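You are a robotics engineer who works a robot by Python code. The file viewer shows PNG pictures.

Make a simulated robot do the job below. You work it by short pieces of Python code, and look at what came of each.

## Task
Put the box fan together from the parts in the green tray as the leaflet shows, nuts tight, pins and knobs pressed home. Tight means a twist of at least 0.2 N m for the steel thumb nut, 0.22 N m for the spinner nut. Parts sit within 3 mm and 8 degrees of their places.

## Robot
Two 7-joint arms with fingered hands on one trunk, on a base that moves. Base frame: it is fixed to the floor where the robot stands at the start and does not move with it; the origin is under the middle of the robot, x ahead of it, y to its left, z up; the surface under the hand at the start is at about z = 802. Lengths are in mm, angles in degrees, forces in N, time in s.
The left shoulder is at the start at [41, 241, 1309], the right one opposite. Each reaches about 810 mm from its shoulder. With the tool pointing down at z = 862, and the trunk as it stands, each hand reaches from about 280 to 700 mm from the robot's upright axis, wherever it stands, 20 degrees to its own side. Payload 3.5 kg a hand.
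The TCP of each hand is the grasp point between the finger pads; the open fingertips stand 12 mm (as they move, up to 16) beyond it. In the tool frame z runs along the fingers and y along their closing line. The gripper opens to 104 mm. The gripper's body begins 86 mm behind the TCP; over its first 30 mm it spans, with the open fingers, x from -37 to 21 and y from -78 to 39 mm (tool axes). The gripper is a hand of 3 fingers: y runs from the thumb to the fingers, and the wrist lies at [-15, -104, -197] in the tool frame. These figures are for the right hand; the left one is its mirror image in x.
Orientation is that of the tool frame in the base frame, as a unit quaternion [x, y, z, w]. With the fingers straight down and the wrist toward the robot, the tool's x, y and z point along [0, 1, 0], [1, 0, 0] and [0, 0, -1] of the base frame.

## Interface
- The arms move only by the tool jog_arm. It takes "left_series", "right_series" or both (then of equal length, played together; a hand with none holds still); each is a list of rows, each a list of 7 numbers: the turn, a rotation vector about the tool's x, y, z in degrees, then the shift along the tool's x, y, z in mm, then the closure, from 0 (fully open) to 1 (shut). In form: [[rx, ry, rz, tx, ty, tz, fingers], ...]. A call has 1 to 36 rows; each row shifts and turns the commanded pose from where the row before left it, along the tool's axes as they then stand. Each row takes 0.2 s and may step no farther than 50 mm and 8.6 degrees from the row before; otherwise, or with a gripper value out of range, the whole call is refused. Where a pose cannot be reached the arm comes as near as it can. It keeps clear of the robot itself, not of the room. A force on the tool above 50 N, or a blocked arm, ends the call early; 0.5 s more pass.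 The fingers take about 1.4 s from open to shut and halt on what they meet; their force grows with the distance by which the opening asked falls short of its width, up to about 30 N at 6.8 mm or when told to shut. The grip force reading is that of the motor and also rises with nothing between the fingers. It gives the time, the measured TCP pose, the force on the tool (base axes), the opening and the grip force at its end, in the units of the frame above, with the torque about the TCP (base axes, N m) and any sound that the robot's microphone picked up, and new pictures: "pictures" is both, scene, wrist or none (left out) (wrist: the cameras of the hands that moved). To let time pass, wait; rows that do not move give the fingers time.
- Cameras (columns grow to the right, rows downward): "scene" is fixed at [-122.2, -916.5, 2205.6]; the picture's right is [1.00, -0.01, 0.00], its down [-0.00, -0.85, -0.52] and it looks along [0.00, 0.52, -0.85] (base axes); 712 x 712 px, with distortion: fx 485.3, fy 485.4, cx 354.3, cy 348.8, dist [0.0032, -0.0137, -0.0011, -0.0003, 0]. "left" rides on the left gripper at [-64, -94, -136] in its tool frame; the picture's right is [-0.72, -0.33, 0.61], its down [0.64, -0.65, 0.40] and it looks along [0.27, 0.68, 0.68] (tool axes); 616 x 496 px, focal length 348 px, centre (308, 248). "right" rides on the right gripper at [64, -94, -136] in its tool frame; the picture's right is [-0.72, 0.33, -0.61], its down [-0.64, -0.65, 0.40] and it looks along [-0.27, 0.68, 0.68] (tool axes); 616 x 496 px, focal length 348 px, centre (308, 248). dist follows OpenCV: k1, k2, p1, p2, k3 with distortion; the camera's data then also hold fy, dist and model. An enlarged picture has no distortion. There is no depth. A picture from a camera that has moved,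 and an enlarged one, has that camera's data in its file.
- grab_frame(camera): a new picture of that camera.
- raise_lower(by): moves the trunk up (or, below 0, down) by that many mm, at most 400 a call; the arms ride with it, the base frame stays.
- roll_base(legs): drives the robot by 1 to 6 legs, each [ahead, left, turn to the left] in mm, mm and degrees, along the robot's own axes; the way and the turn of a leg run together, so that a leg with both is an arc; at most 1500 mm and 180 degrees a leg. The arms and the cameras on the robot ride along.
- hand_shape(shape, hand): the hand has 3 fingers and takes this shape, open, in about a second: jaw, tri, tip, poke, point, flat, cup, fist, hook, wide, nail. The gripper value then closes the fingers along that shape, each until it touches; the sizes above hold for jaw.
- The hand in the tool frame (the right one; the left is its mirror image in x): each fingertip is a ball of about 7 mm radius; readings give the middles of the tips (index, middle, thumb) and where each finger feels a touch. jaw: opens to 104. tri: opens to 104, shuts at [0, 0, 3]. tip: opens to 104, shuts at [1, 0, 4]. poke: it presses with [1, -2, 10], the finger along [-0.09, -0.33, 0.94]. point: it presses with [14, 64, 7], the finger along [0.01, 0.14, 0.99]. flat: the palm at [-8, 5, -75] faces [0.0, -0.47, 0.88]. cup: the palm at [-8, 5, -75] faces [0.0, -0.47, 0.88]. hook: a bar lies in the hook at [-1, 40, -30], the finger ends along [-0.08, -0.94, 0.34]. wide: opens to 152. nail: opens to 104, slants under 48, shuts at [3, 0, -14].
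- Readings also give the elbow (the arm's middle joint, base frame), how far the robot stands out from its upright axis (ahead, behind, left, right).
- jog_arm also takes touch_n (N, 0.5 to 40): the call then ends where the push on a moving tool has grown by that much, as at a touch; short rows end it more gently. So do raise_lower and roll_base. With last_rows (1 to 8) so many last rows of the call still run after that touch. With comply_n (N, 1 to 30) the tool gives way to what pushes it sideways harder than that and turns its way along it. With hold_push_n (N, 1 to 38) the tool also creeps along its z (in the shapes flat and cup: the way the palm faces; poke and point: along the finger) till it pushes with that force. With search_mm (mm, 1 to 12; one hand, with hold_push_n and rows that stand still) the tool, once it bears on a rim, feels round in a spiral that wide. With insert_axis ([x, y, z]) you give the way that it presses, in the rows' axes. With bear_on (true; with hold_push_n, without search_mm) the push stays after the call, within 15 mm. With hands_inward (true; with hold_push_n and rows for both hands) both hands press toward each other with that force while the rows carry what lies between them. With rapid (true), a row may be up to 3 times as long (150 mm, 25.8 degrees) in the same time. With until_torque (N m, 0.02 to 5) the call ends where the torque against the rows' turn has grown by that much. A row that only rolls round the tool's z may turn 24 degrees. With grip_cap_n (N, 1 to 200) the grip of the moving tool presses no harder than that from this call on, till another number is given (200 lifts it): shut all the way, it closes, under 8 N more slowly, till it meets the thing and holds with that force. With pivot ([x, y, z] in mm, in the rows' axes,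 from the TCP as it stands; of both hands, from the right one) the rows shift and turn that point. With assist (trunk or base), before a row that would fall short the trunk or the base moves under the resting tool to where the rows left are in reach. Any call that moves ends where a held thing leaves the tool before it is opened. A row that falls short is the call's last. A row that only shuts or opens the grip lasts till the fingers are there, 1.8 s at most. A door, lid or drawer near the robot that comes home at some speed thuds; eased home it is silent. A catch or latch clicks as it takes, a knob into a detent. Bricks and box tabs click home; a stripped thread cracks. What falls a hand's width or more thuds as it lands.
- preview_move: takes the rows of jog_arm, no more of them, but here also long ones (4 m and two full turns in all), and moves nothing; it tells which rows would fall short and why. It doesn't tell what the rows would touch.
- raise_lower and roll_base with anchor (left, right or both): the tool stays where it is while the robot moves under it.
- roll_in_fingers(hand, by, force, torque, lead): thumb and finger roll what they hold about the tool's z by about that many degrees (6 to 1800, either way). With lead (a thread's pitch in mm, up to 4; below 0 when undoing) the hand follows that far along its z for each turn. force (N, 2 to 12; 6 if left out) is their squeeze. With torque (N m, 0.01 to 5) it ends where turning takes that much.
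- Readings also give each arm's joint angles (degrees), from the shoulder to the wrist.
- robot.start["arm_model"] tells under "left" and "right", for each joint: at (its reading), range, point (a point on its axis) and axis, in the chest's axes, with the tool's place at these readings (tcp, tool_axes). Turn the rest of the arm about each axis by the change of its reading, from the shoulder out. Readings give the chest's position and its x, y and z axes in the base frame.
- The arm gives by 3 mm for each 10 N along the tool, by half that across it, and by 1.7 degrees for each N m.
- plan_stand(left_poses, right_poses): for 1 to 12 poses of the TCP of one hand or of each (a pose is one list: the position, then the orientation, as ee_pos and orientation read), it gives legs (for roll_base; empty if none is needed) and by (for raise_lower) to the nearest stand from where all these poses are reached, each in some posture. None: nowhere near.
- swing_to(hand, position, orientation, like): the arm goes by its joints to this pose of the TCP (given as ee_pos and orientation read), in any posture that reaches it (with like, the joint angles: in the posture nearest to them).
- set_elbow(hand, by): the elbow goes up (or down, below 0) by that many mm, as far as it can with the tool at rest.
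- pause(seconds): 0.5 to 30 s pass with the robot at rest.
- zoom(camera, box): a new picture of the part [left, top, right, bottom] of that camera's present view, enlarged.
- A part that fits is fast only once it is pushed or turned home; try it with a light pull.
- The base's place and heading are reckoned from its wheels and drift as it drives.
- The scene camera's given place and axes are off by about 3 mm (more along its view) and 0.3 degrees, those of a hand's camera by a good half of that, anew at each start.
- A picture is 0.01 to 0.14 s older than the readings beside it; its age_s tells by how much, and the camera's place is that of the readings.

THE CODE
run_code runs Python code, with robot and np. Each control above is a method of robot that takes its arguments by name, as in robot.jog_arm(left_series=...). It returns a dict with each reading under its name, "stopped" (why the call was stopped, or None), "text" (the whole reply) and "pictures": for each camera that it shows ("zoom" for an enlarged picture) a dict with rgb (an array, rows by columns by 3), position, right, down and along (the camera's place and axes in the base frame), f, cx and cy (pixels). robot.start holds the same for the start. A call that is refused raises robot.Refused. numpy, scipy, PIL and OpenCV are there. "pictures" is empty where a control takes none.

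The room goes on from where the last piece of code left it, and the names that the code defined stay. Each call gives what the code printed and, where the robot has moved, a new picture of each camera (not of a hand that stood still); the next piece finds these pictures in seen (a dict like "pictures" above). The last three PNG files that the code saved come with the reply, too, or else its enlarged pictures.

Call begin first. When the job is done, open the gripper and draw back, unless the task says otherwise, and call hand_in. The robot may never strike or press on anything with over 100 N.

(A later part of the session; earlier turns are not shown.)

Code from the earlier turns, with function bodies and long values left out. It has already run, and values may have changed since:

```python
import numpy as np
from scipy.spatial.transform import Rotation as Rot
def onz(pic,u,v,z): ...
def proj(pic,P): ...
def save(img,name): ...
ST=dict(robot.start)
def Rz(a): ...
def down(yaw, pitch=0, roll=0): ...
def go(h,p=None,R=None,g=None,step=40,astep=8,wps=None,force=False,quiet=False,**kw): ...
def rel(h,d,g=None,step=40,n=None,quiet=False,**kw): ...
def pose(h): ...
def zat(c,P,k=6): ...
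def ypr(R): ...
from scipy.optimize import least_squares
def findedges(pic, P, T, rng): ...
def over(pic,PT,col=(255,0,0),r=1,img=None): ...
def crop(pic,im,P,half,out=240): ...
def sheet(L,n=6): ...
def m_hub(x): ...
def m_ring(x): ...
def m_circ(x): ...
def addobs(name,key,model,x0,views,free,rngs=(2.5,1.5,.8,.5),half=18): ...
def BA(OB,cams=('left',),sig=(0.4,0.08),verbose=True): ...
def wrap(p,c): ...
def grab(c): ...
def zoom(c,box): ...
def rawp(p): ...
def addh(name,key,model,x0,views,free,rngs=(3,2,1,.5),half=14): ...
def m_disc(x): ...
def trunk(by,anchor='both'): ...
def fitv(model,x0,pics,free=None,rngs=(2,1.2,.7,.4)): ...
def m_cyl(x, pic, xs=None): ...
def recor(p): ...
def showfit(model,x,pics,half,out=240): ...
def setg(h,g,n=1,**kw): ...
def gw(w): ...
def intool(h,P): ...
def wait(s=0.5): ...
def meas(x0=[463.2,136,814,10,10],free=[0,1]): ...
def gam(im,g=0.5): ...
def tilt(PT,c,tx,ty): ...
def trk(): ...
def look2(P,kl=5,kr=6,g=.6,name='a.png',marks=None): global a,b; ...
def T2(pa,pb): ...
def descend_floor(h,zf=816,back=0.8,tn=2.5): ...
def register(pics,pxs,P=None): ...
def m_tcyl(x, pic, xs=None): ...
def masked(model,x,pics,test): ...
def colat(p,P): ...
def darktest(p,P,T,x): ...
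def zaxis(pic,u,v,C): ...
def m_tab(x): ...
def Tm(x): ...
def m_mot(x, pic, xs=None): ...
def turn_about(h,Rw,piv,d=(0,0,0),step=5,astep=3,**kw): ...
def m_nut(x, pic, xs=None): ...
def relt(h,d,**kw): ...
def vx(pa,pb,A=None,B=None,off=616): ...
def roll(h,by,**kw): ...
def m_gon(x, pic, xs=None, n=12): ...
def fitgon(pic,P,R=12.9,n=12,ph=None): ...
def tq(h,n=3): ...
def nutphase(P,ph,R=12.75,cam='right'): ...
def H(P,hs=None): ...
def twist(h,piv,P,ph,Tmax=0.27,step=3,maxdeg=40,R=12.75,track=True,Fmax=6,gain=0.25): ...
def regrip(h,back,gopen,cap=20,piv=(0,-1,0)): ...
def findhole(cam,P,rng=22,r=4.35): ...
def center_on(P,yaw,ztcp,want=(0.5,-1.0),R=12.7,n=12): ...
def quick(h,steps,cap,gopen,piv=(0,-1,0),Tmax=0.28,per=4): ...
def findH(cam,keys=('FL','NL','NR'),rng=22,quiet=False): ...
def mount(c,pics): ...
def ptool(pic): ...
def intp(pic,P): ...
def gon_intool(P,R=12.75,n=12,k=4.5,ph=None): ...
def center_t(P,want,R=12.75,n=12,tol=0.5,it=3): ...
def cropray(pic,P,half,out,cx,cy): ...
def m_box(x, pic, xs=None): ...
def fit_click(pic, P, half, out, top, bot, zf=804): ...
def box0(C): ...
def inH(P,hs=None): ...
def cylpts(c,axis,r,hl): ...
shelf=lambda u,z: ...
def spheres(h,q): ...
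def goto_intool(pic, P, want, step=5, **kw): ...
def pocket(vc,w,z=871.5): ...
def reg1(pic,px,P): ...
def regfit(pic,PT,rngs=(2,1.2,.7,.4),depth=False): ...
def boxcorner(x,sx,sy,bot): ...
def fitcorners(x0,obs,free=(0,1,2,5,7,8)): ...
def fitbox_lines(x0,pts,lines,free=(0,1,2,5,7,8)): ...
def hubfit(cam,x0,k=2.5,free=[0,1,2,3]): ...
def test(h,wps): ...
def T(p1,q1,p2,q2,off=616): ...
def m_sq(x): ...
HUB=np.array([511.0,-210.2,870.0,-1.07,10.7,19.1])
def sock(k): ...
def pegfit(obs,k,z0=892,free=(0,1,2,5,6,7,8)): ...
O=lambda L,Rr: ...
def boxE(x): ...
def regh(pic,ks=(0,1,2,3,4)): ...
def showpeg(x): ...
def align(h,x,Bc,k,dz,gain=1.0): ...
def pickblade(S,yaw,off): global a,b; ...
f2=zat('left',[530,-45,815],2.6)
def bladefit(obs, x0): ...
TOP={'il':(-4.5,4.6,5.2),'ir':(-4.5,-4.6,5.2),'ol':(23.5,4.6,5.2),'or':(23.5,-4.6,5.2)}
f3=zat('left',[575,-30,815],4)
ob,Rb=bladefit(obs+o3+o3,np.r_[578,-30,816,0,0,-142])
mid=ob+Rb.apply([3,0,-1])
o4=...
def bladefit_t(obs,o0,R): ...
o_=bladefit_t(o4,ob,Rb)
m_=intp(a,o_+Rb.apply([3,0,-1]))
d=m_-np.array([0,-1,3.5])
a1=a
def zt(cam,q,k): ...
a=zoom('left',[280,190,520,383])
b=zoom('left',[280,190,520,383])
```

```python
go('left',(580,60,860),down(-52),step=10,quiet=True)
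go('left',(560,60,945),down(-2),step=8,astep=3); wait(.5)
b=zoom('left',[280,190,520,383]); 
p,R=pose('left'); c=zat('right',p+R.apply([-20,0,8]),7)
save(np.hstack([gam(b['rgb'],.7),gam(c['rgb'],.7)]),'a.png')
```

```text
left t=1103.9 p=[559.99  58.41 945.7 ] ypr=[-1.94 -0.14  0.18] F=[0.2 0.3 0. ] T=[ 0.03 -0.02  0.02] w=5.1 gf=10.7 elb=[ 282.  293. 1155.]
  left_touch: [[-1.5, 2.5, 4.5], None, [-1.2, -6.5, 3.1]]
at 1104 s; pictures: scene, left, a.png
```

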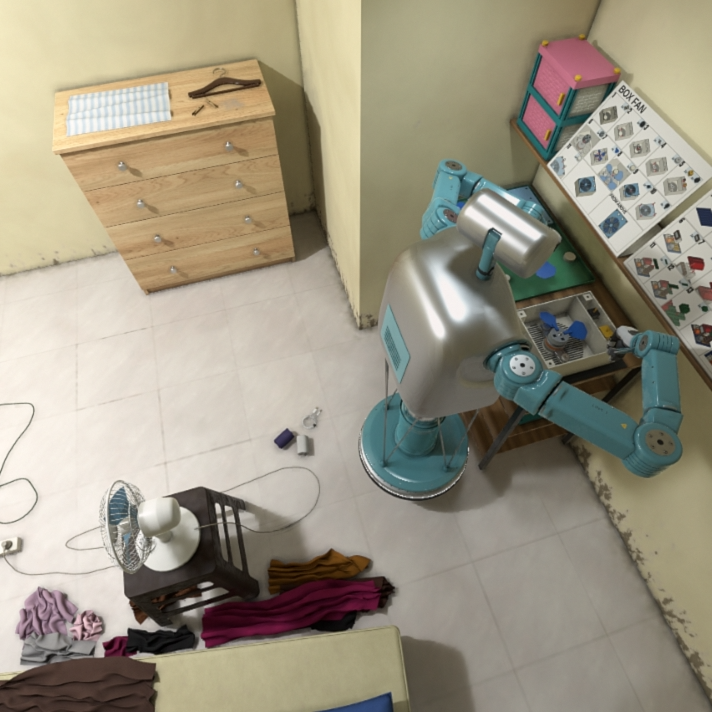

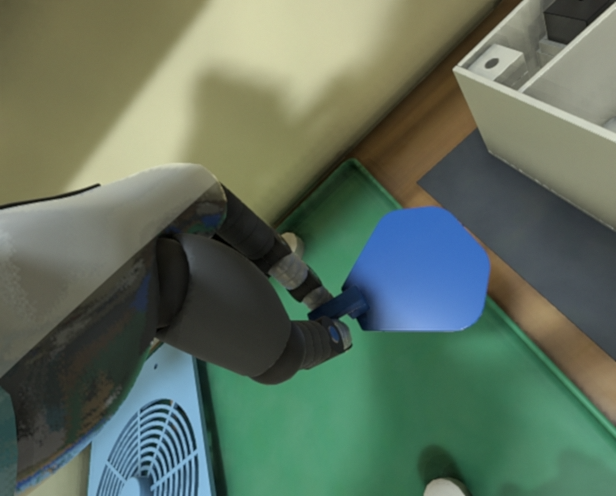

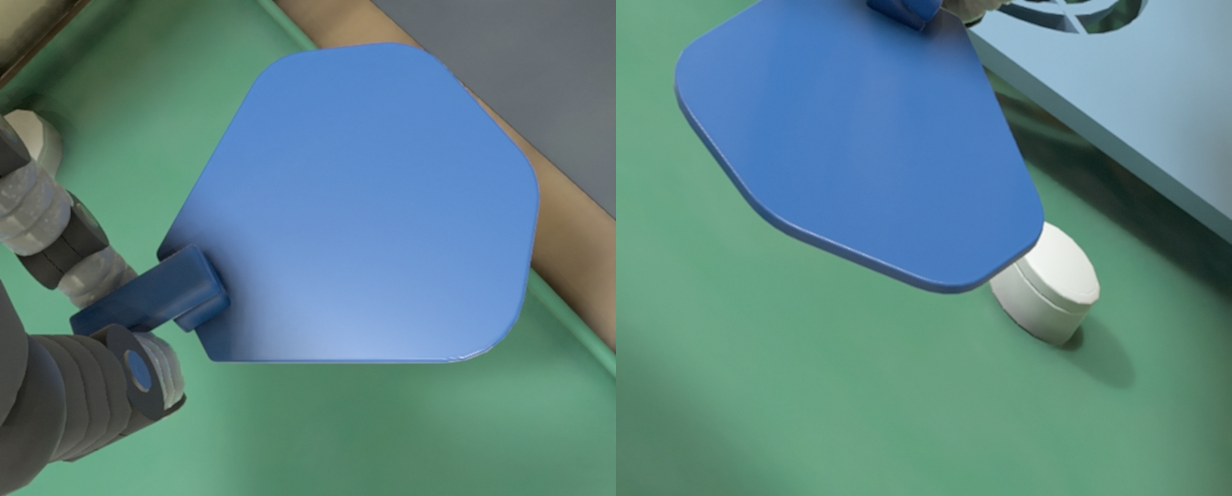

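```python
R2=down(-90.6,0,0)
go('left',(540,60,945),R2,step=8,astep=3,quiet=True)
s2=sock(2); print(s2)
r=go('left',(s2[0]-3,s2[1]-2,945),R2,step=12)
if not r['stopped']:
    go('left',(s2[0]-3,s2[1]-2,905),R2,step=5,touch_n=3)
test('right',[((530,-430,950),down(62,-3))])
go('right',(530,-430,950),down(62,-3),step=20); wait(.5)
look2(s2+[-15,0,18],2.6,5,0.7)
```

```text
near (19, 'wrist', 'shelf', 29)
[ 491.9 -210.   870. ]
near (22, 'wrist', 'shelf', 0)
left t=1115.7 p=[ 490.11 -212.52  945.  ] ypr=[-90.71  -0.11   0.02] F=[ 0.   1.1 -0.5] T=[ 0.01 -0.01 -0.04] w=5.0 gf=10.6 elb=[ 408.  152. 1137.]
  left_touch: [[-1.7, 2.4, 3.7], None, [-2.0, -7.1, 3.5]]
left t=1117.8 p=[ 487.5  -211.46  903.5 ] ypr=[-90.71  -0.11   0.02] F=[ 0.4  0.1 -0.5] T=[-0.02  0.01  0.04] w=7.1 gf=11.1 elb=[ 398.  152. 1118.]
  left_touch: [[-1.9, 3.3, 2.4], None, [-0.7, -6.6, 3.5]]
[ 530 -430  950] [62. -3.  0.] (65, 'body', 'shelf', 0) 0.0 [ 93.  62. -98. 110.  95. -47. -19.] every row is in reach
right fingertips at the last pose, as now bent (base frame): [[624.0, -255.0, 946.0], [641.0, -257.0, 946.0], [625.0, -280.0, 94
right t=1119.3 p=[ 531.16 -430.69  949.5 ] ypr=[61.94 -3.11  0.02] F=[-0.2 -0.5 -0.8] T=[-0.02 -0.03 -0.01] w=10.0 gf=0.1 elb=[ 293. -704. 1202.]
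  left_touch: [[-1.1, 2.6, 2.6], None, [-0.5, -7.1, 3.2]]
at 1120 s; pictures: scene, right, left, a.png
```

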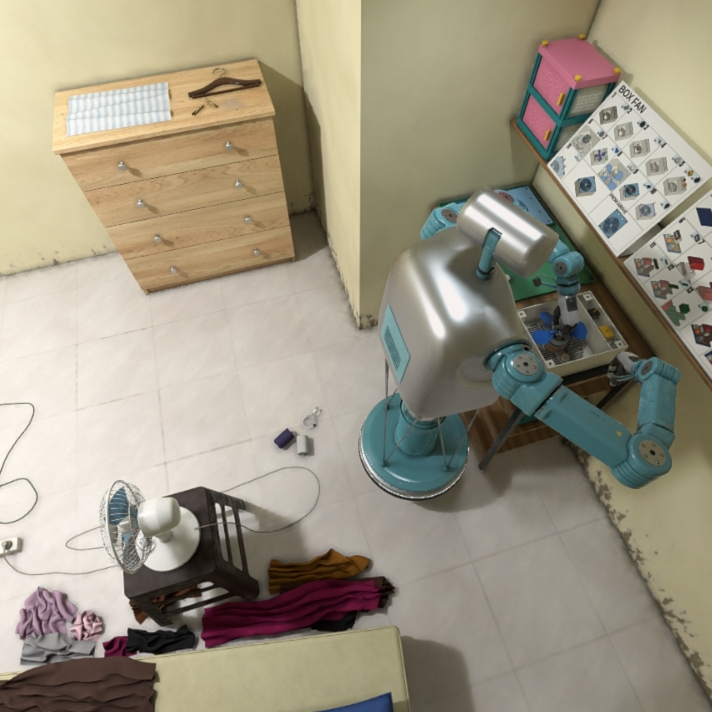

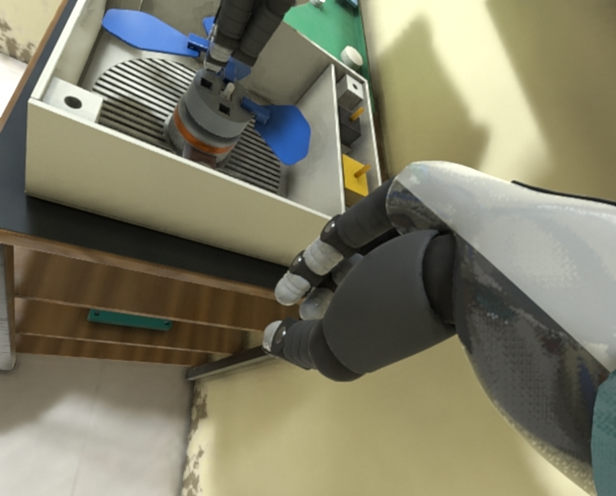

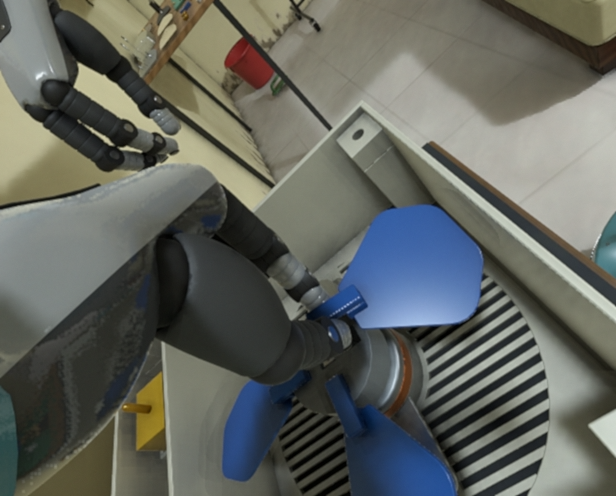

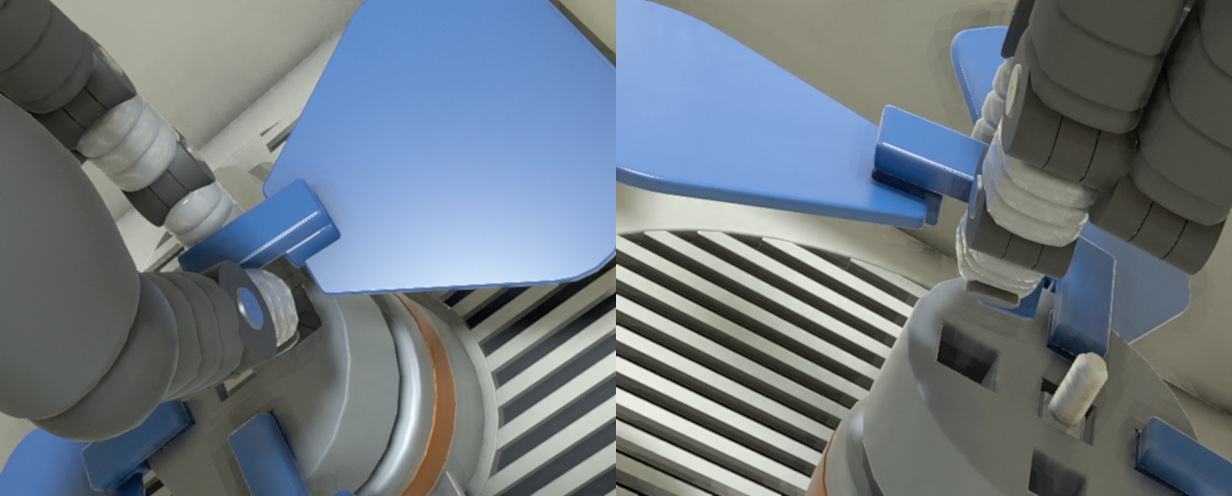

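```python
look2(s2+[-10,0,26],6,10,0.7)
```

```text
at 1120 s; pictures: a.png
```

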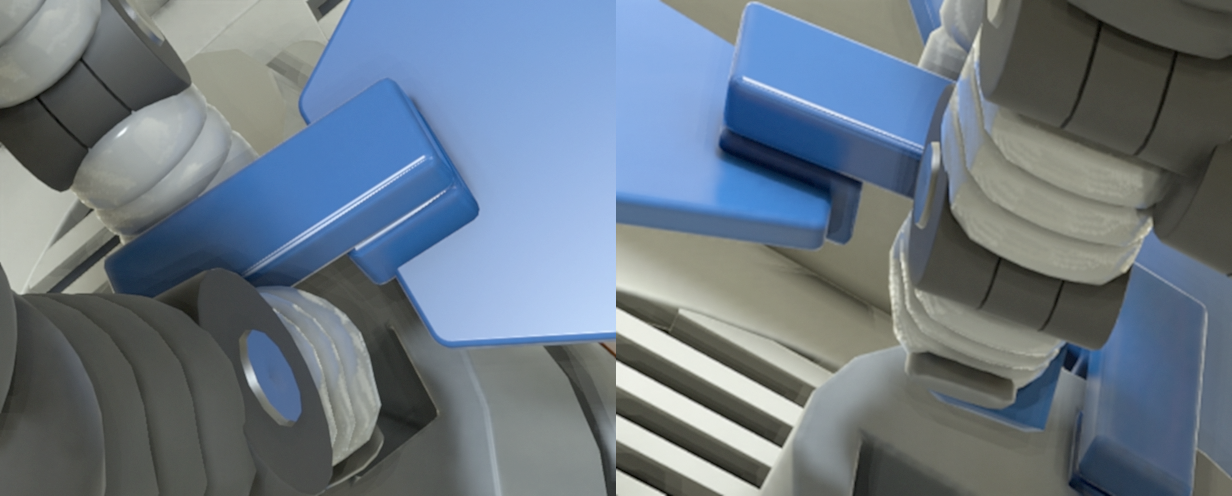

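```python
M0={'il':(-4.6,4.6,5.2),'ir':(-4.6,-4.6,5.2),'ol':(23.5,4.6,5.2),'or':(23.5,-4.6,5.2),'dor':(23.5,-4.7,-7),'dir':(14.5,-4.7,-7),'dil':(14.5,4.7,-7),'pl':(15.5,11,-1),'pr':(15.5,-11,-7),
'tir':(-5,-5,0),'tor':(5,-5,0),'bir':(-5,-5,-17.4),'bor':(5,-5,-17.4),'bil':(-5,5,-17.4),'bol':(5,5,-17.4),'til':(-5,5,0),'tol':(5,5,0)}
views=[(f3,{'il':(228,212),'ir':(250,252),'ol':(389,112),'or':(420,150),'tir':(265,272),'tor':(327,234),'bir':(316,335),'bor':(372,301),'dor':(446,186),'dir':(388,231),'pl':(337,135),'pr':(433,265)},0),
(a,{'il':(104,262),'ol':(390,77),'or':(437,153),'dor':(481,213),'dir':(381,285),'pl':(299,105),'pr':(441,347)},1),
(b,{'or':(750-616,2),'ol':(728-616,72),'dil':(844-616,244),'pl':(826-616,215),'bil':(1043-616,430),'bol':(932-616,393)},1),
(f2,{'il':(840-616,70),'ir':(820-616,90),'ol':(914-616,128),'or':(895-616,153),'bor':(853-616,140),'pr':(860-616,168),'pl':(908-616,101)},0)]
def geom(g):
    L,Hh,dz,dx,px,pw,pz,phi,w=g; M=dict(M0); s,c=np.sin(np.radians(phi)),np.cos(np.radians(phi))
    M.update({'il':(-4.7,w,Hh),'ir':(-4.7,-w,Hh),'ol':(L,w,Hh),'or':(L,-w,Hh),'dor':(L,-4.7,dz),'dir':(dx,-4.7,dz),'dil':(dx,4.7,dz),'pl':(px,pw*c,pz+pw*s),'pr':(px,-pw*c,pz-pw*s)}); return M
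g0=np.array([23.5,5.2,-7,14.5,15.5,11.5,-4,17,4.6])
def res(x):
    M=geom(x[:9]); r=[]
    for i,(p,D,k) in enumerate(views):
        o=x[9+6*k:12+6*k]+x[21+3*i:24+3*i]; R=Rot.from_euler('ZYX',x[12+6*k:15+6*k],degrees=True)
        for n,px in D.items(): r+=list((proj(p,o+R.apply(M[n]))[0]-np.array(px))*np.linalg.norm(o-p['position'])/p['f']/.25)
    return np.r_[r,x[21:]/1.2,(x[:9]-g0)/np.array([2,1,3,2,2,3,3,10,.4])]
x0=np.r_[g0,577.6,-30.8,818.3,-142,10,-17,492,-210,903,180,10,-5,np.zeros(12)]
o=least_squares(res,x0); xs=o.x; print('geom',xs[:9].round(2)); print(xs[9:15].round(1),xs[15:21].round(1),xs[21:].round(1)); print(np.abs(o.fun).max(), np.sqrt(np.diag(np.linalg.inv(o.jac.T@o.jac)))[:21].round(1))
BM=geom(xs[:9]); Rn=Rot.from_euler('ZYX',xs[18:21],degrees=True); on=xs[15:18]; print('foot',on+Rn.apply([0,0,-17.4]),'tcp',pose('left')[0])
```

```text
geom [23.52  4.32 -6.2  13.28 15.12 11.95 -5.16 24.13  4.43]
[ 576.7  -31.6  818.8 -141.8    9.3  -18.7] [ 488.7 -208.4  904.2  180.3   12.6   -0.5] [ 0.7  0.1  0.1  1.  -0.   0.  -1.   0.  -0.  -0.7 -0.1 -0.1]
3.524450255337658 [0.2 0.2 0.2 0.2 0.2 0.1 0.3 1.1 0.1 1.  0.9 1.7 0.3 0.5 0.6 0.9 1.1 1.2 0.5 0.5 1.1]
foot [ 492.45 -208.18  887.2 ] tcp [ 487.5  -211.46  903.8 ]
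at 1120 s; pictures: none, as the robot has not moved
```

```python
p,R=pose('left'); Rin=R.inv()*Rn; oin=R.inv().apply(on-p); print('blade origin in tool',oin, 'tips in blade',Rin.inv().apply(np.array([-1,-1.5,3.3])-oin))
Rrest=Rot.from_euler('ZYX',[180,11.5,-19],degrees=True); Rh=Rrest*Rin.inv(); print(ypr(Rh))
go('left',(p[0],p[1],945),R,step=8,quiet=True)
go('left',(540,80,945),R,step=12,quiet=True)
go('left',(630,110,850),Rh,step=8,astep=2); wait(.5)
b=zoom('left',[280,190,520,383]); save(gam(b['rgb'],.7),'a.png')
```

```text
blade origin in tool [ 1.13 -3.13 -0.37] tips in blade [ 2.9   1.61 -3.11]
[-87.21 -18.18  -0.64]
near (19, 'wrist', 'shelf', 24)
CLEARANCE (-23, 'wrist', 'shelf', 9) [ 76.  39. -80.  56.  97. -73. -75.]
Traceback (most recent call last):
  File "code197", line 5, in <module>
    go('left',(630,110,850),Rh,step=8,astep=2); wait(.5)
    ~~^^^^^^^^^^^^^^^^^^^^^^^^^^^^^^^^^^^^^^^^
  File "code6", line 56, in go
    if not force and not check(h,rows): raise RuntimeError('not in reach')
                                        ^^^^^^^^^^^^^^^^^^^^^^^^^^^^^^^^^^
RuntimeError: not in reach
at 1127 s; pictures: scene, left
```

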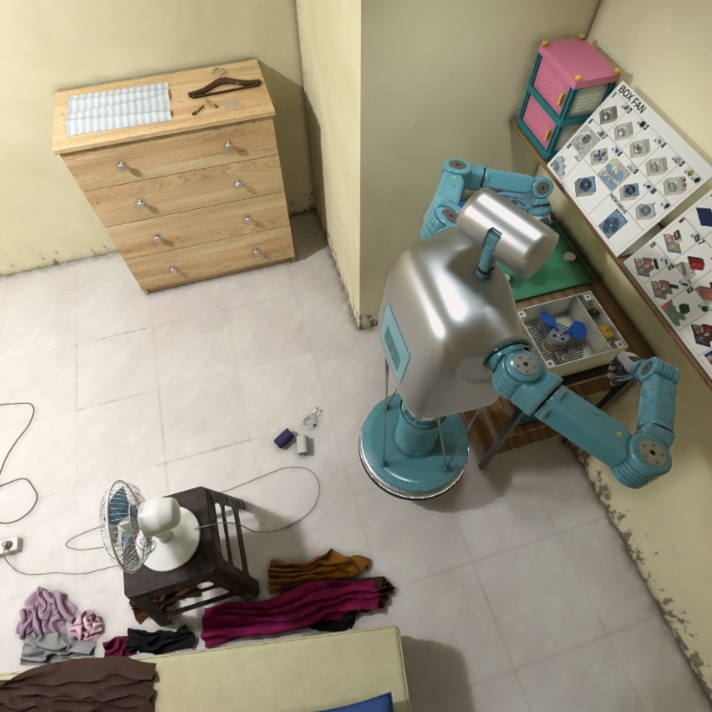

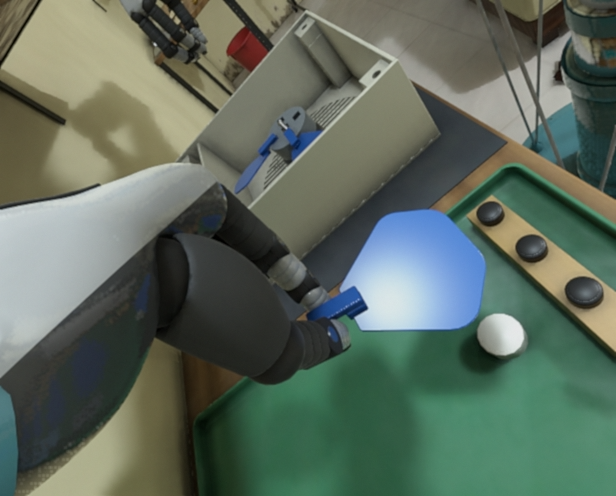

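```python
Rrest=Rot.from_euler('ZYX',[-115,11.5,-19],degrees=True); Rh=Rrest*Rin.inv(); print(ypr(Rh))
go('left',wps=[((570,150,900),Rh),((590,160,835),Rh)],step=8,astep=3); wait(.5)
rel('left',[0,0,-18],step=1,touch_n=1.5); wait(.5)
a=zoom('left',[280,190,520,383]); save(gam(a['rgb'],.7),'a.png')
```

```text
[-22.21 -18.18  -0.64]
near (22, 'wrist', 'shelf', 0)
left t=1133.9 p=[590.36 159.97 835.1 ] ypr=[-22.15 -18.48  -0.43] F=[ 0.2  0.1 -0.2] T=[ 0.01 -0.01 -0.02] w=4.7 gf=10.8 elb=[ 310.  274. 1144.]
  left_touch: [[-2.1, 4.6, 4.0], None, [1.4, -6.9, 3.3]]
left t=1137.9 p=[589.42 159.2  823.4 ] ypr=[-22.15 -18.48  -0.43] F=[ 0.1 -0.8  0.6] T=[ 0.    0.   -0.02] w=4.6 gf=10.9 elb=[ 316.  270. 1135.]
  STOPPED: stopped in row 15 (left hand): the force on the tool changed by as much as was asked; the commanded pose now lies on the row's line, as far along as the tool got
  left_touch: [[-0.7, 4.5, 4.3], None, [0.0, -5.7, 2.9]]
  stopped in row 15 (left hand): the force on the tool changed by as much as was asked; the commanded pose now lies on the row's line, as far along as the tool got
at 1138 s; pictures: scene, left, a.png
```

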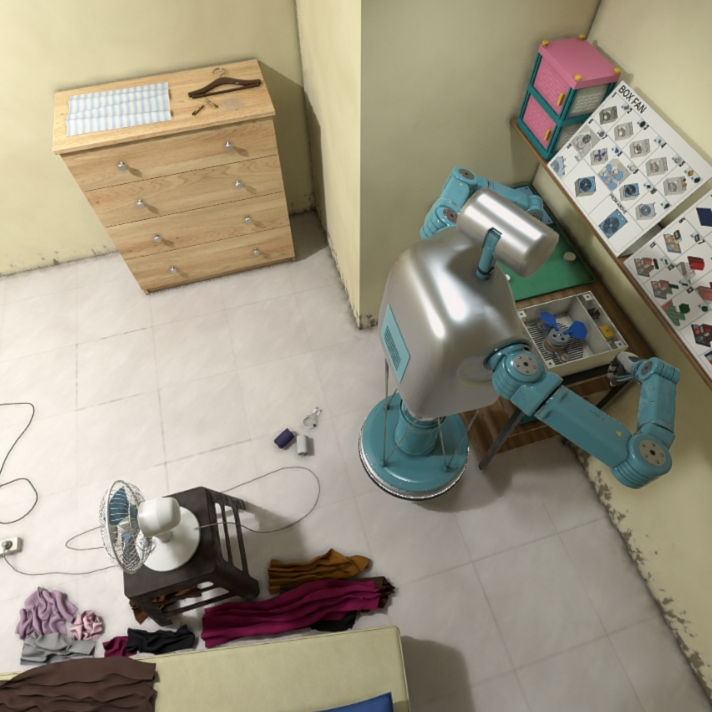

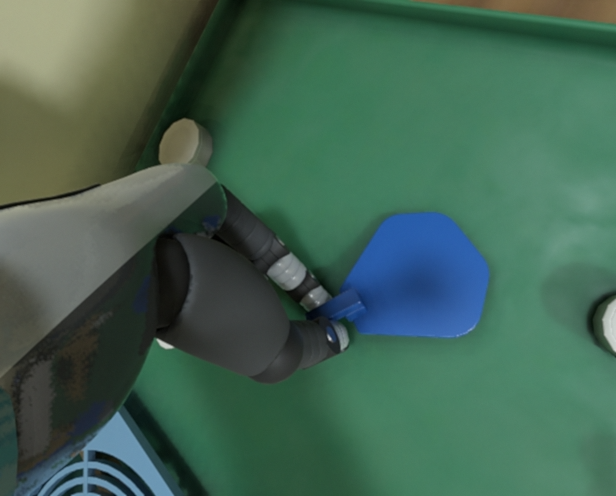

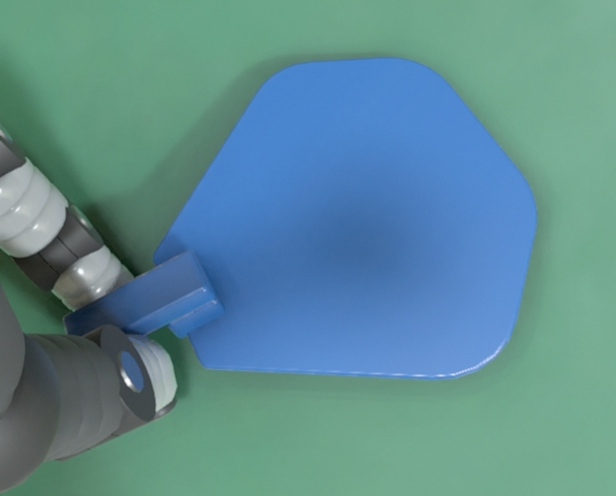

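```python
setg('left',0.74); wait(.5)
p,R=pose('left'); oest=p+R.apply(oin)
relt('left',[0,0,-18],step=4,quiet=True)
def handR(Rb): return Rb*down(90)
Rh2=handR(Rrest); print(ypr(Rh2))
go('left',oest+Rrest.apply([3.5,0,25]),Rh2,step=5,astep=3); wait(.5)
a=zat('left',oest+Rrest.apply([10,0,-4]),5); save(gam(a['rgb'],.7),'a.png'); print(oest)
```

```text
w 29.0 gf 0.0 tips [[0.3, 21.8, 3.5], [7.2, -5.0, -49.9], [-0.3, -20.7, 3.5]] {'left_mean force': [-0.07, -0.12, 0.31], 'right_mean force': [0.01, -0.04, -0.01]}
[-21.07 -18.6   12.14]
near (34, 'wrist', 'shelf', 0)
left t=1143.3 p=[591.33 148.46 845.  ] ypr=[-21.03 -18.21  11.87] F=[ 0.   0.4 -0.2] T=[ 0.03  0.02 -0.01] w=29.1 gf=0.0 elb=[ 312.  268. 1147.]
[587.2  161.32 824.53]
at 1144 s; pictures: scene, left, a.png
```

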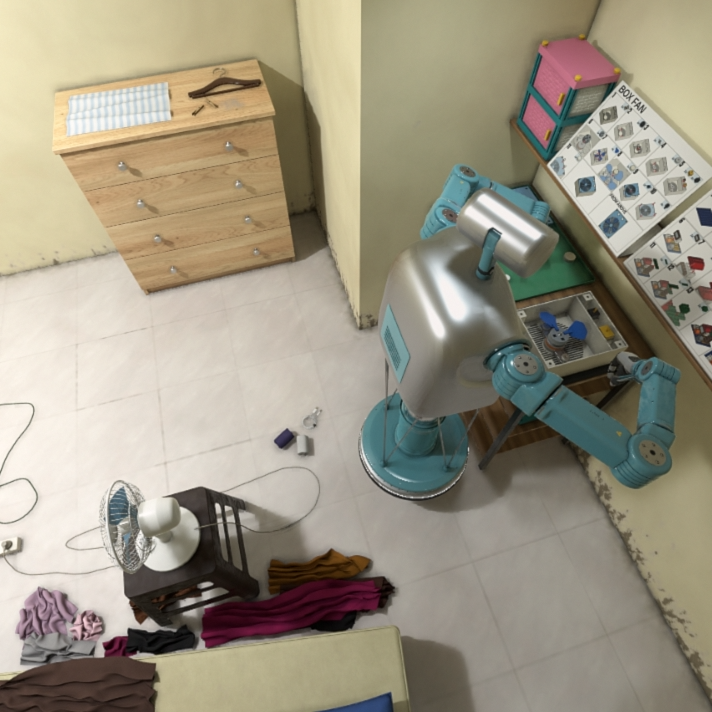

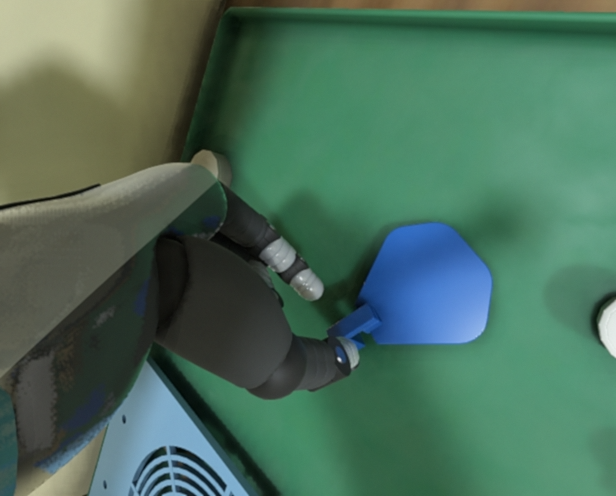

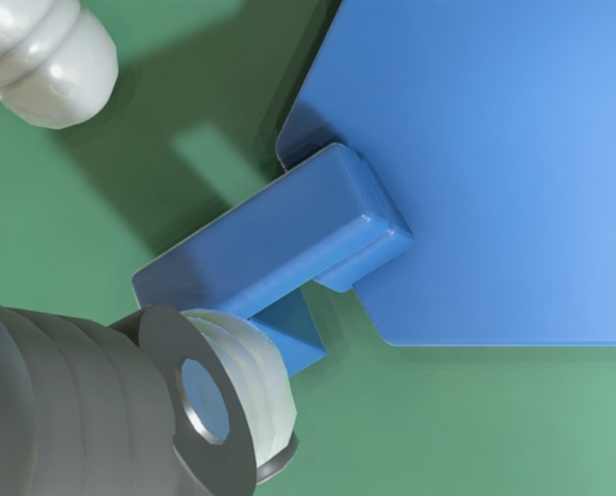

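```python
def bfit(views,o0,R0,zprior=None,sig=.25):
    def res(x):
        R=Rot.from_rotvec(np.radians(x[3:]))*R0; r=[]
        for p,D in views:
            for n,px in D.items(): r+=list((proj(p,x[:3]+R.apply(BM[n]))[0]-np.array(px))*np.linalg.norm(x[:3]-p['position'])/p['f']/sig)
        if zprior is not None: r.append((x[2]-zprior)/.5)
        return np.r_[r,x[3:]/8]
    o=least_squares(res,np.r_[o0,0,0,0]); R=Rot.from_rotvec(np.radians(o.x[3:]))*R0
    print('origin',o.x[:3].round(2),'ypr',R.as_euler('ZYX',degrees=True).round(1),'err',(np.abs(o.fun).max()*sig).round(2)); return o.x[:3],R
D={'il':(130,277),'ol':(337,141),'or':(372,217),'dor':(415,237),'dir':(340,294),'pl':(274,148),'pr':(390,346),'bor':(326,354),'tor':(250,318)}
bfit([(a,D)],oest,Rrest)
o1,R1_=bfit([(a,D)],oest,Rrest,823.5)
Rh2=handR(R1_); m_=intp(a,o1+R1_.apply([3.5,0,0.8])); print(m_,ypr(Rh2))
p,R=pose('left'); mid=p+R.apply(m_)
t=mid-Rh2.apply([-0.5,-1,3.5])
go('left',t-Rh2.apply([0,0,10]),Rh2,step=3,quiet=True); wait(.5)
go('left',t,Rh2,step=2,touch_n=2); wait(.5)
a=zat('left',o1+R1_.apply([10,0,-4]),5); save(gam(a['rgb'],.7),'a.png')
```

```text
origin [588.72 163.14 825.43] ypr [-120.    11.4  -18.9] err 0.71
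origin [589.39 163.81 823.78] ypr [-119.9   11.7  -19.1] err 0.73
[ 3.94 -0.56 24.87] [-25.91 -18.71  12.31]
left t=1147.3 p=[588.33 158.68 825.2 ] ypr=[-25.9  -18.64  12.25] F=[ 0.4  0.1 -0.7] T=[-0.02 -0.02  0.01] w=29.1 gf=0.0 elb=[ 309.  274. 1139.]
at 1148 s; pictures: scene, left, a.png
```

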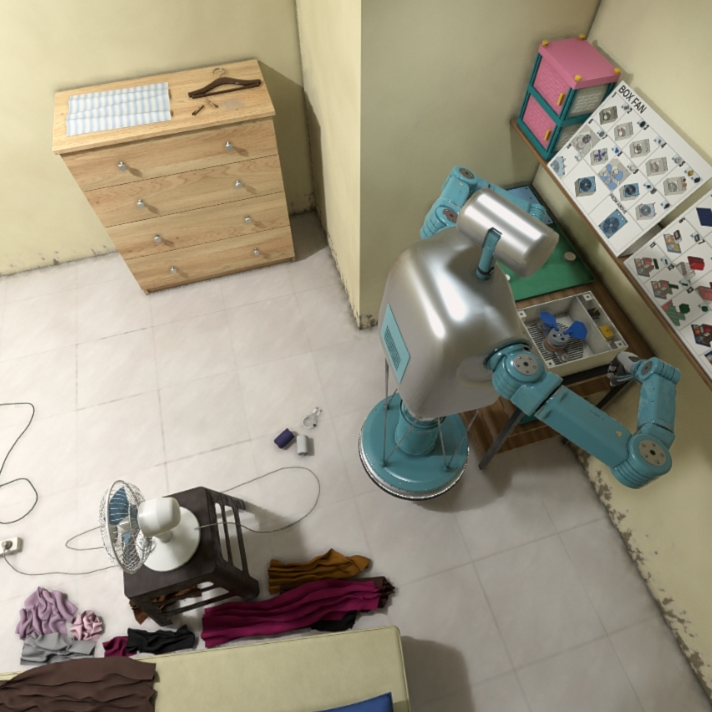

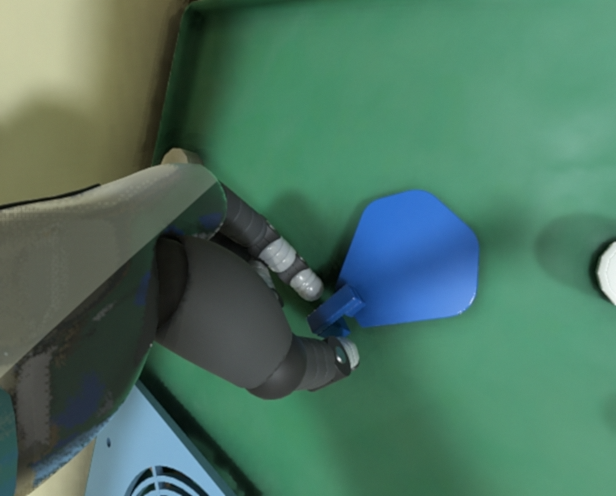

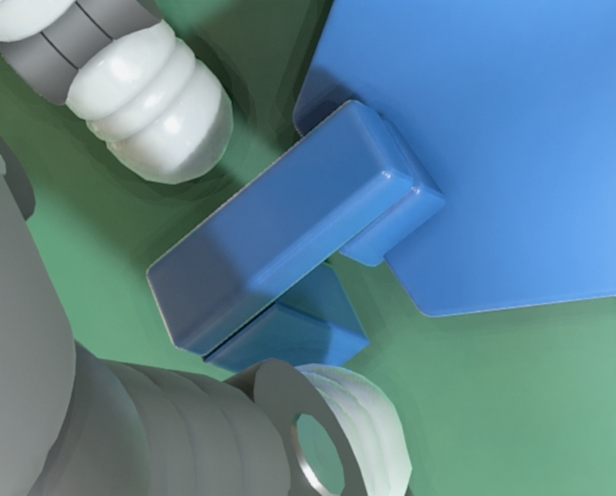

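```python
D={'il':(145,272),'ir':(175,345),'ol':(353,98),'or':(392,173),'dor':(447,201),'dir':(373,268),'pl':(291,119),'pr':(425,317),'bor':(368,341),'tor':(274,303),'tir':(203,362)}
o2,R2_=bfit([(a,D)],o1,R1_); print(intp(a,o2))
o2,R2_=bfit([(a,D)],o1,R1_,823.5); print(intp(a,o2))
setg('left',1.0,grip_cap_n=7); wait(.5)
setg('left',1.0,grip_cap_n=11); wait(.5)
a=zat('left',o1+R1_.apply([10,0,-4]),5); save(gam(a['rgb'],.7),'a.png')
```

```text
origin [589.39 163.51 823.  ] ypr [-120.    11.2  -18.1] err 0.64
[ 3.95 -1.17  3.11]
origin [589.19 163.37 823.37] ypr [-120.    11.1  -18. ] err 0.67
[ 3.81 -1.4   2.76]
w 7.4 gf 6.6 tips [[-1.6, 10.0, 3.6], [8.4, -2.7, -52.0], [-0.3, -10.1, 3.6]] {'left_mean force': [0.07, 0.06, 0.08], 'left_touch': [[-0.7, 5.6, 3.3], None, [0.4, -3.8, 3.4]], 'right_mean force': [-0.05, 0.06, -0.1]}
w 7.7 gf 10.5 tips [[-1.1, 10.3, 4.0], [9.0, -2.8, -59.1], [-0.5, -9.2, 3.3]] {'left_mean force': [0.39, 0.17, -0.29], 'left_touch': [[-0.8, 5.7, 3.4], None, [0.2, -3.1, 2.8]], 'right_mean force': [0.2, -0.53, -0.02]}
at 1151 s; pictures: scene, left, a.png
```

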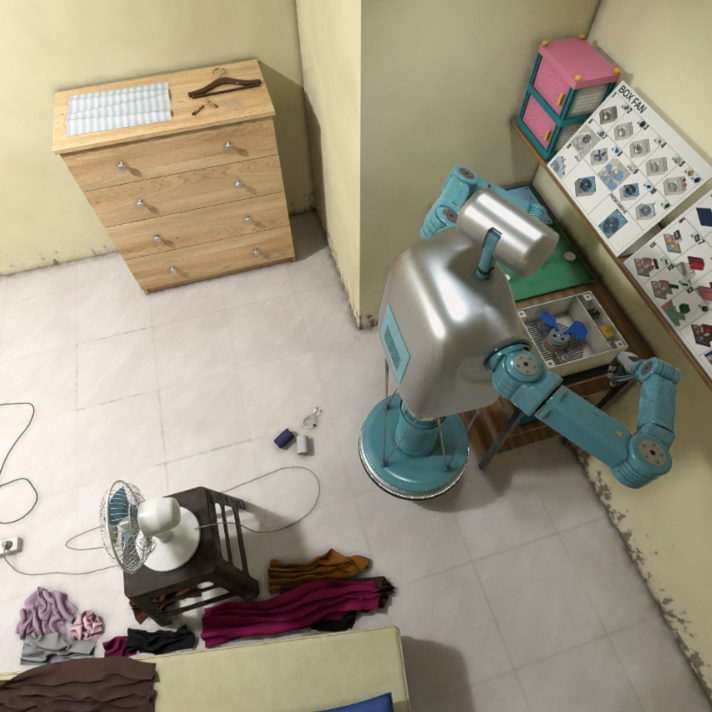

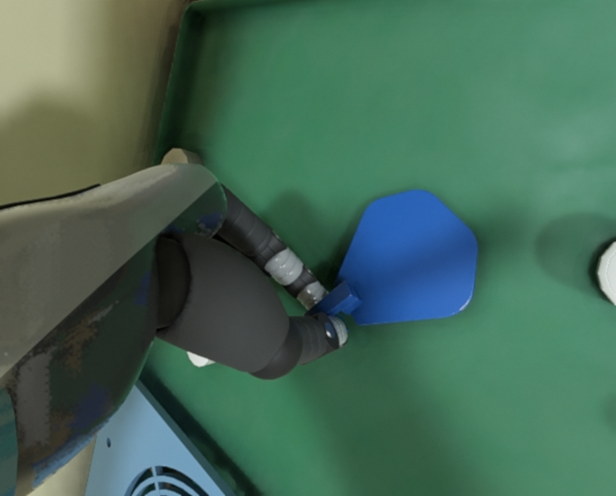

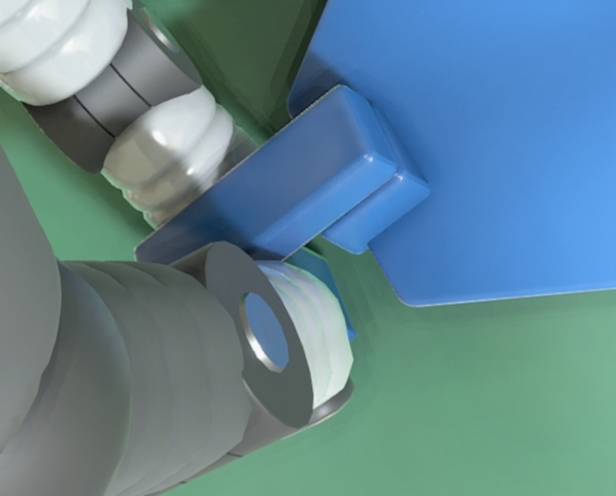

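```python
a0=zoom('left',[280,190,520,383])
rel('left',[0,0,15],step=3,touch_n=4,quiet=True)
go('left',(560,120,850),down(-26),step=6,astep=2,quiet=True); wait(1)
a1=zoom('left',[280,190,520,383])
m0=(a0['rgb'][...,2].astype(int)-a0['rgb'][...,1]>30); m1=(a1['rgb'][...,2].astype(int)-a1['rgb'][...,1]>30); iou=(m0&m1).sum()/(m0|m1).sum(); print('iou',iou,ST['left_grip_width'],ST['left_touch'])
if iou>.85:
    R2=down(-90.6)
    go('left',(530,70,945),R2,step=8,astep=3,quiet=True)
    r=go('left',(s2[0]-4.5,s2[1]+0.5,945),R2,step=12)
    if not r['stopped']:
        go('left',(s2[0]-4.5,s2[1]+.5,898),R2,step=5,touch_n=3); wait(.5)
look2(s2+[-8,0,15],6,10,0.7)
```

```text
iou 0.9636137367033097 8.0 [[-1.3, 6.3, 2.1], None, [1.2, -5.1, 3.5]]
near (29, 'wrist', 'shelf', 21)
near (32, 'wrist', 'shelf', 0)
left t=1166.6 p=[ 487.58 -210.45  946.2 ] ypr=[-90.49   0.02   0.11] F=[-0.4  0.7 -0.2] T=[-0.02 -0.   -0.01] w=8.0 gf=11.3 elb=[ 405.  157. 1151.]
  left_touch: [[-0.8, 5.8, 3.1], None, [0.3, -4.6, 3.7]]
left t=1169.0 p=[ 485.71 -208.25  899.5 ] ypr=[-90.83   0.11  -0.02] F=[ 0.3 -0.3 -0.2] T=[-0.02  0.01  0.01] w=7.5 gf=11.2 elb=[ 400.  156. 1127.]
  left_touch: [[-0.5, 6.4, 2.8], None, [-1.0, -3.7, 2.7]]
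at 1169 s; pictures: scene, left, a.png
```

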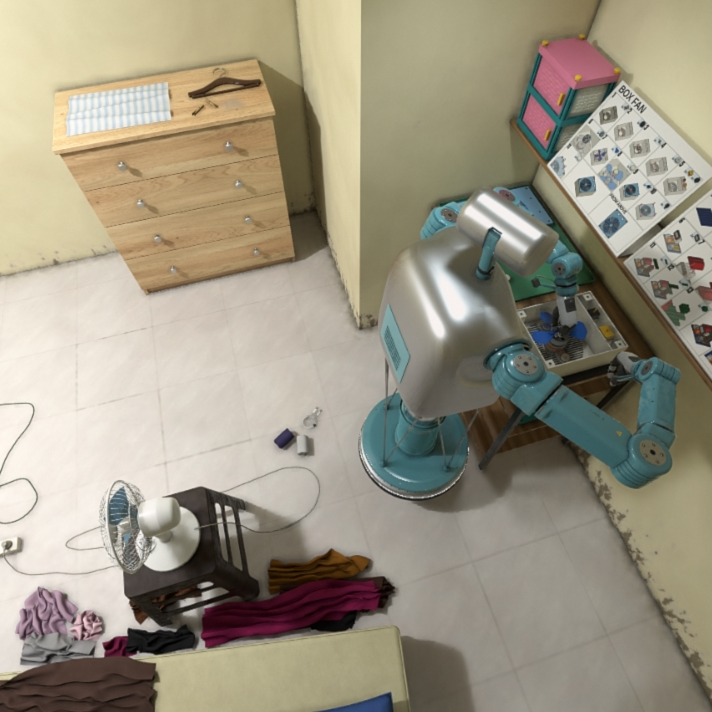

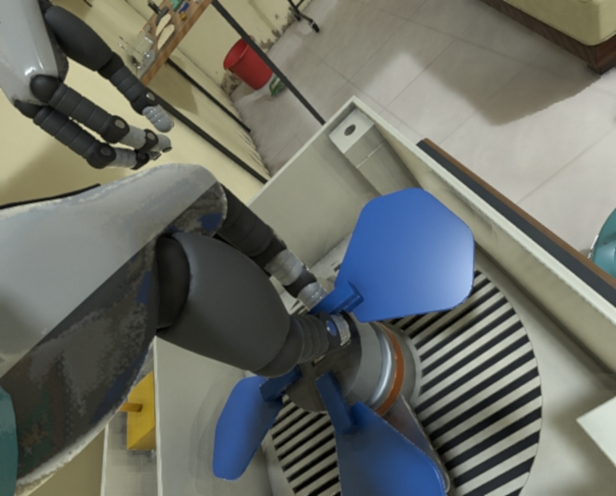

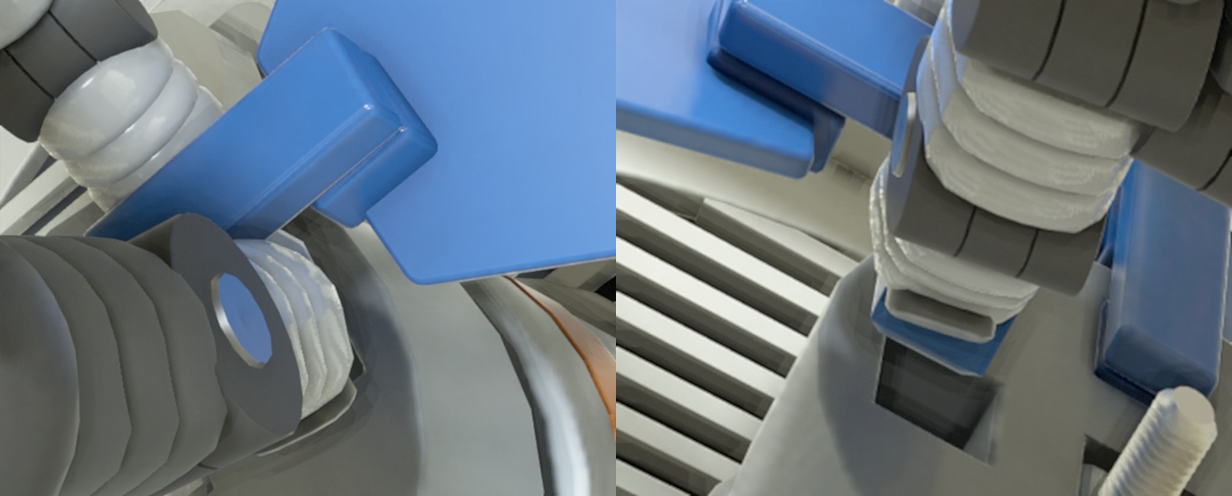

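```python
def bfit2(views,o0,R0,sigs,sig=.25):
    n=len(views)
    def res(x):
        R=Rot.from_rotvec(np.radians(x[3:6]))*R0; r=[]
        for i,(p,D) in enumerate(views):
            o=x[:3]+x[6+3*i:9+3*i]
            for nm,px in D.items(): r+=list((proj(p,o+R.apply(BM[nm]))[0]-np.array(px))*np.linalg.norm(o-p['position'])/p['f']/sig)
            r+=list(x[6+3*i:9+3*i]/sigs[i])
        return np.r_[r,x[3:6]/8]
    o=least_squares(res,np.r_[o0,0,0,0,np.zeros(3*n)]); R=Rot.from_rotvec(np.radians(o.x[3:6]))*R0
    print('origin',o.x[:3].round(2),'ypr',R.as_euler('ZYX',degrees=True).round(1),'err',(np.abs(o.fun).max()*sig).round(2),'offs',o.x[6:].round(1)); return o.x[:3],R
hb=zat('right',HUB[:3],7); hbr=regh(hb,(2,3,4)); dcam=hbr['position']-hb['position']; print(dcam)
br=dict(b); br['position']=b['position']+dcam
DL={'il':(84,234),'ol':(329,27),'or':(372,105),'dor':(439,150),'dir':(354,229),'pl':(256,60),'pr':(421,285)}
DR={'dil':(822-616,172),'pl':(812-616,141),'bil':(982-616,377),'bol':(872-616,329),'ol':(719-616,28)}
Rt2=Rz(HUB[3]+180)
on,Rn=bfit2([(a,DL),(br,DR)],s2+[0,0,25],Rt2,[1.5,.1]); ft=on+Rn.apply([0,0,-17.4]); print('foot-sock',ft-s2)
print('left cam socket corner',onz(a,366,372,870)-(s2+Rt2.apply([5.35,-5.35,0])))
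save(np.hstack([over(a,m_hub(HUB),img=gam(a['rgb'],.7),r=.8),over(br,m_hub(HUB),img=gam(b['rgb'],.7),r=.8)]),'a.png')
```

```text
reg [ 6.65 -1.05  2.1 ] [-0.67  2.55  0.    0.54] 0.083
[ 0.67 -2.55  0.  ]
origin [ 487.44 -209.09  894.33] ypr [-177.6    3.6    0.5] err 1.85 offs [ 3.9 -1.6  1.7 -0.   0.  -0. ]
foot-sock [-3.38  0.81  6.97]
left cam socket corner [ 3.8  -0.89  0.  ]
at 1169 s; pictures: a.png
```

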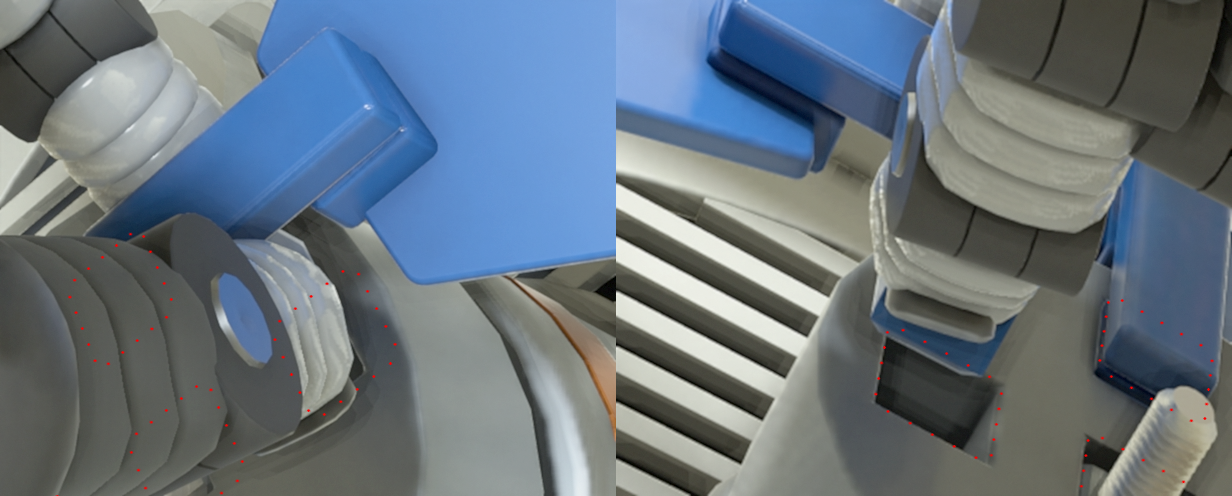

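```python
def regpt(pic,px,P):
    q=dict(pic); d=onz(pic,px[0],px[1],P[2])-P; q['position']=pic['position']-d; print('regpt',d.round(2)); return q
ar=regpt(a,(366,372),s2+Rt2.apply([5.35,-5.35,0]))
on,Rn=bfit2([(ar,DL),(br,DR)],s2+[0,0,25],Rt2,[.3,.1]); ft=on+Rn.apply([0,0,-17.4]); print('foot-sock',ft-s2)
def align2(on,Rn,k,zabove,gain=.9):
    ft=on+Rn.apply([0,0,-17.4]); Rc=Rot.from_rotvec((Rz(HUB[3]+90*k)*Rn.inv()).as_rotvec()*gain); d=sock(k)+[0,0,zabove]-ft
    turn_about('left',Rc,ft,d,step=1.5,astep=1.5); wait(.5)
align2(on,Rn,2,3.5)
look2(s2+[-8,0,15],6,10,0.7)
```

```text
regpt [ 3.8  -0.89  0.  ]
origin [ 487.34 -210.22  895.2 ] ypr [-177.6    3.4    0.1] err 1.91 offs [ 0.4 -0.   0.2 -0.   0.  -0. ]
foot-sock [-3.52 -0.22  7.83]
left t=1170.8 p=[ 491.5  -209.49  894.  ] ypr=[-93.6    0.1   -3.35] F=[1.  0.3 0.2] T=[ 0.04  0.02 -0.02] w=8.3 gf=11.0 elb=[ 403.  146. 1122.]
  left_touch: [[-0.7, 6.2, 2.9], None, [-0.7, -3.3, 2.7]]
at 1171 s; pictures: scene, left, a.png
```

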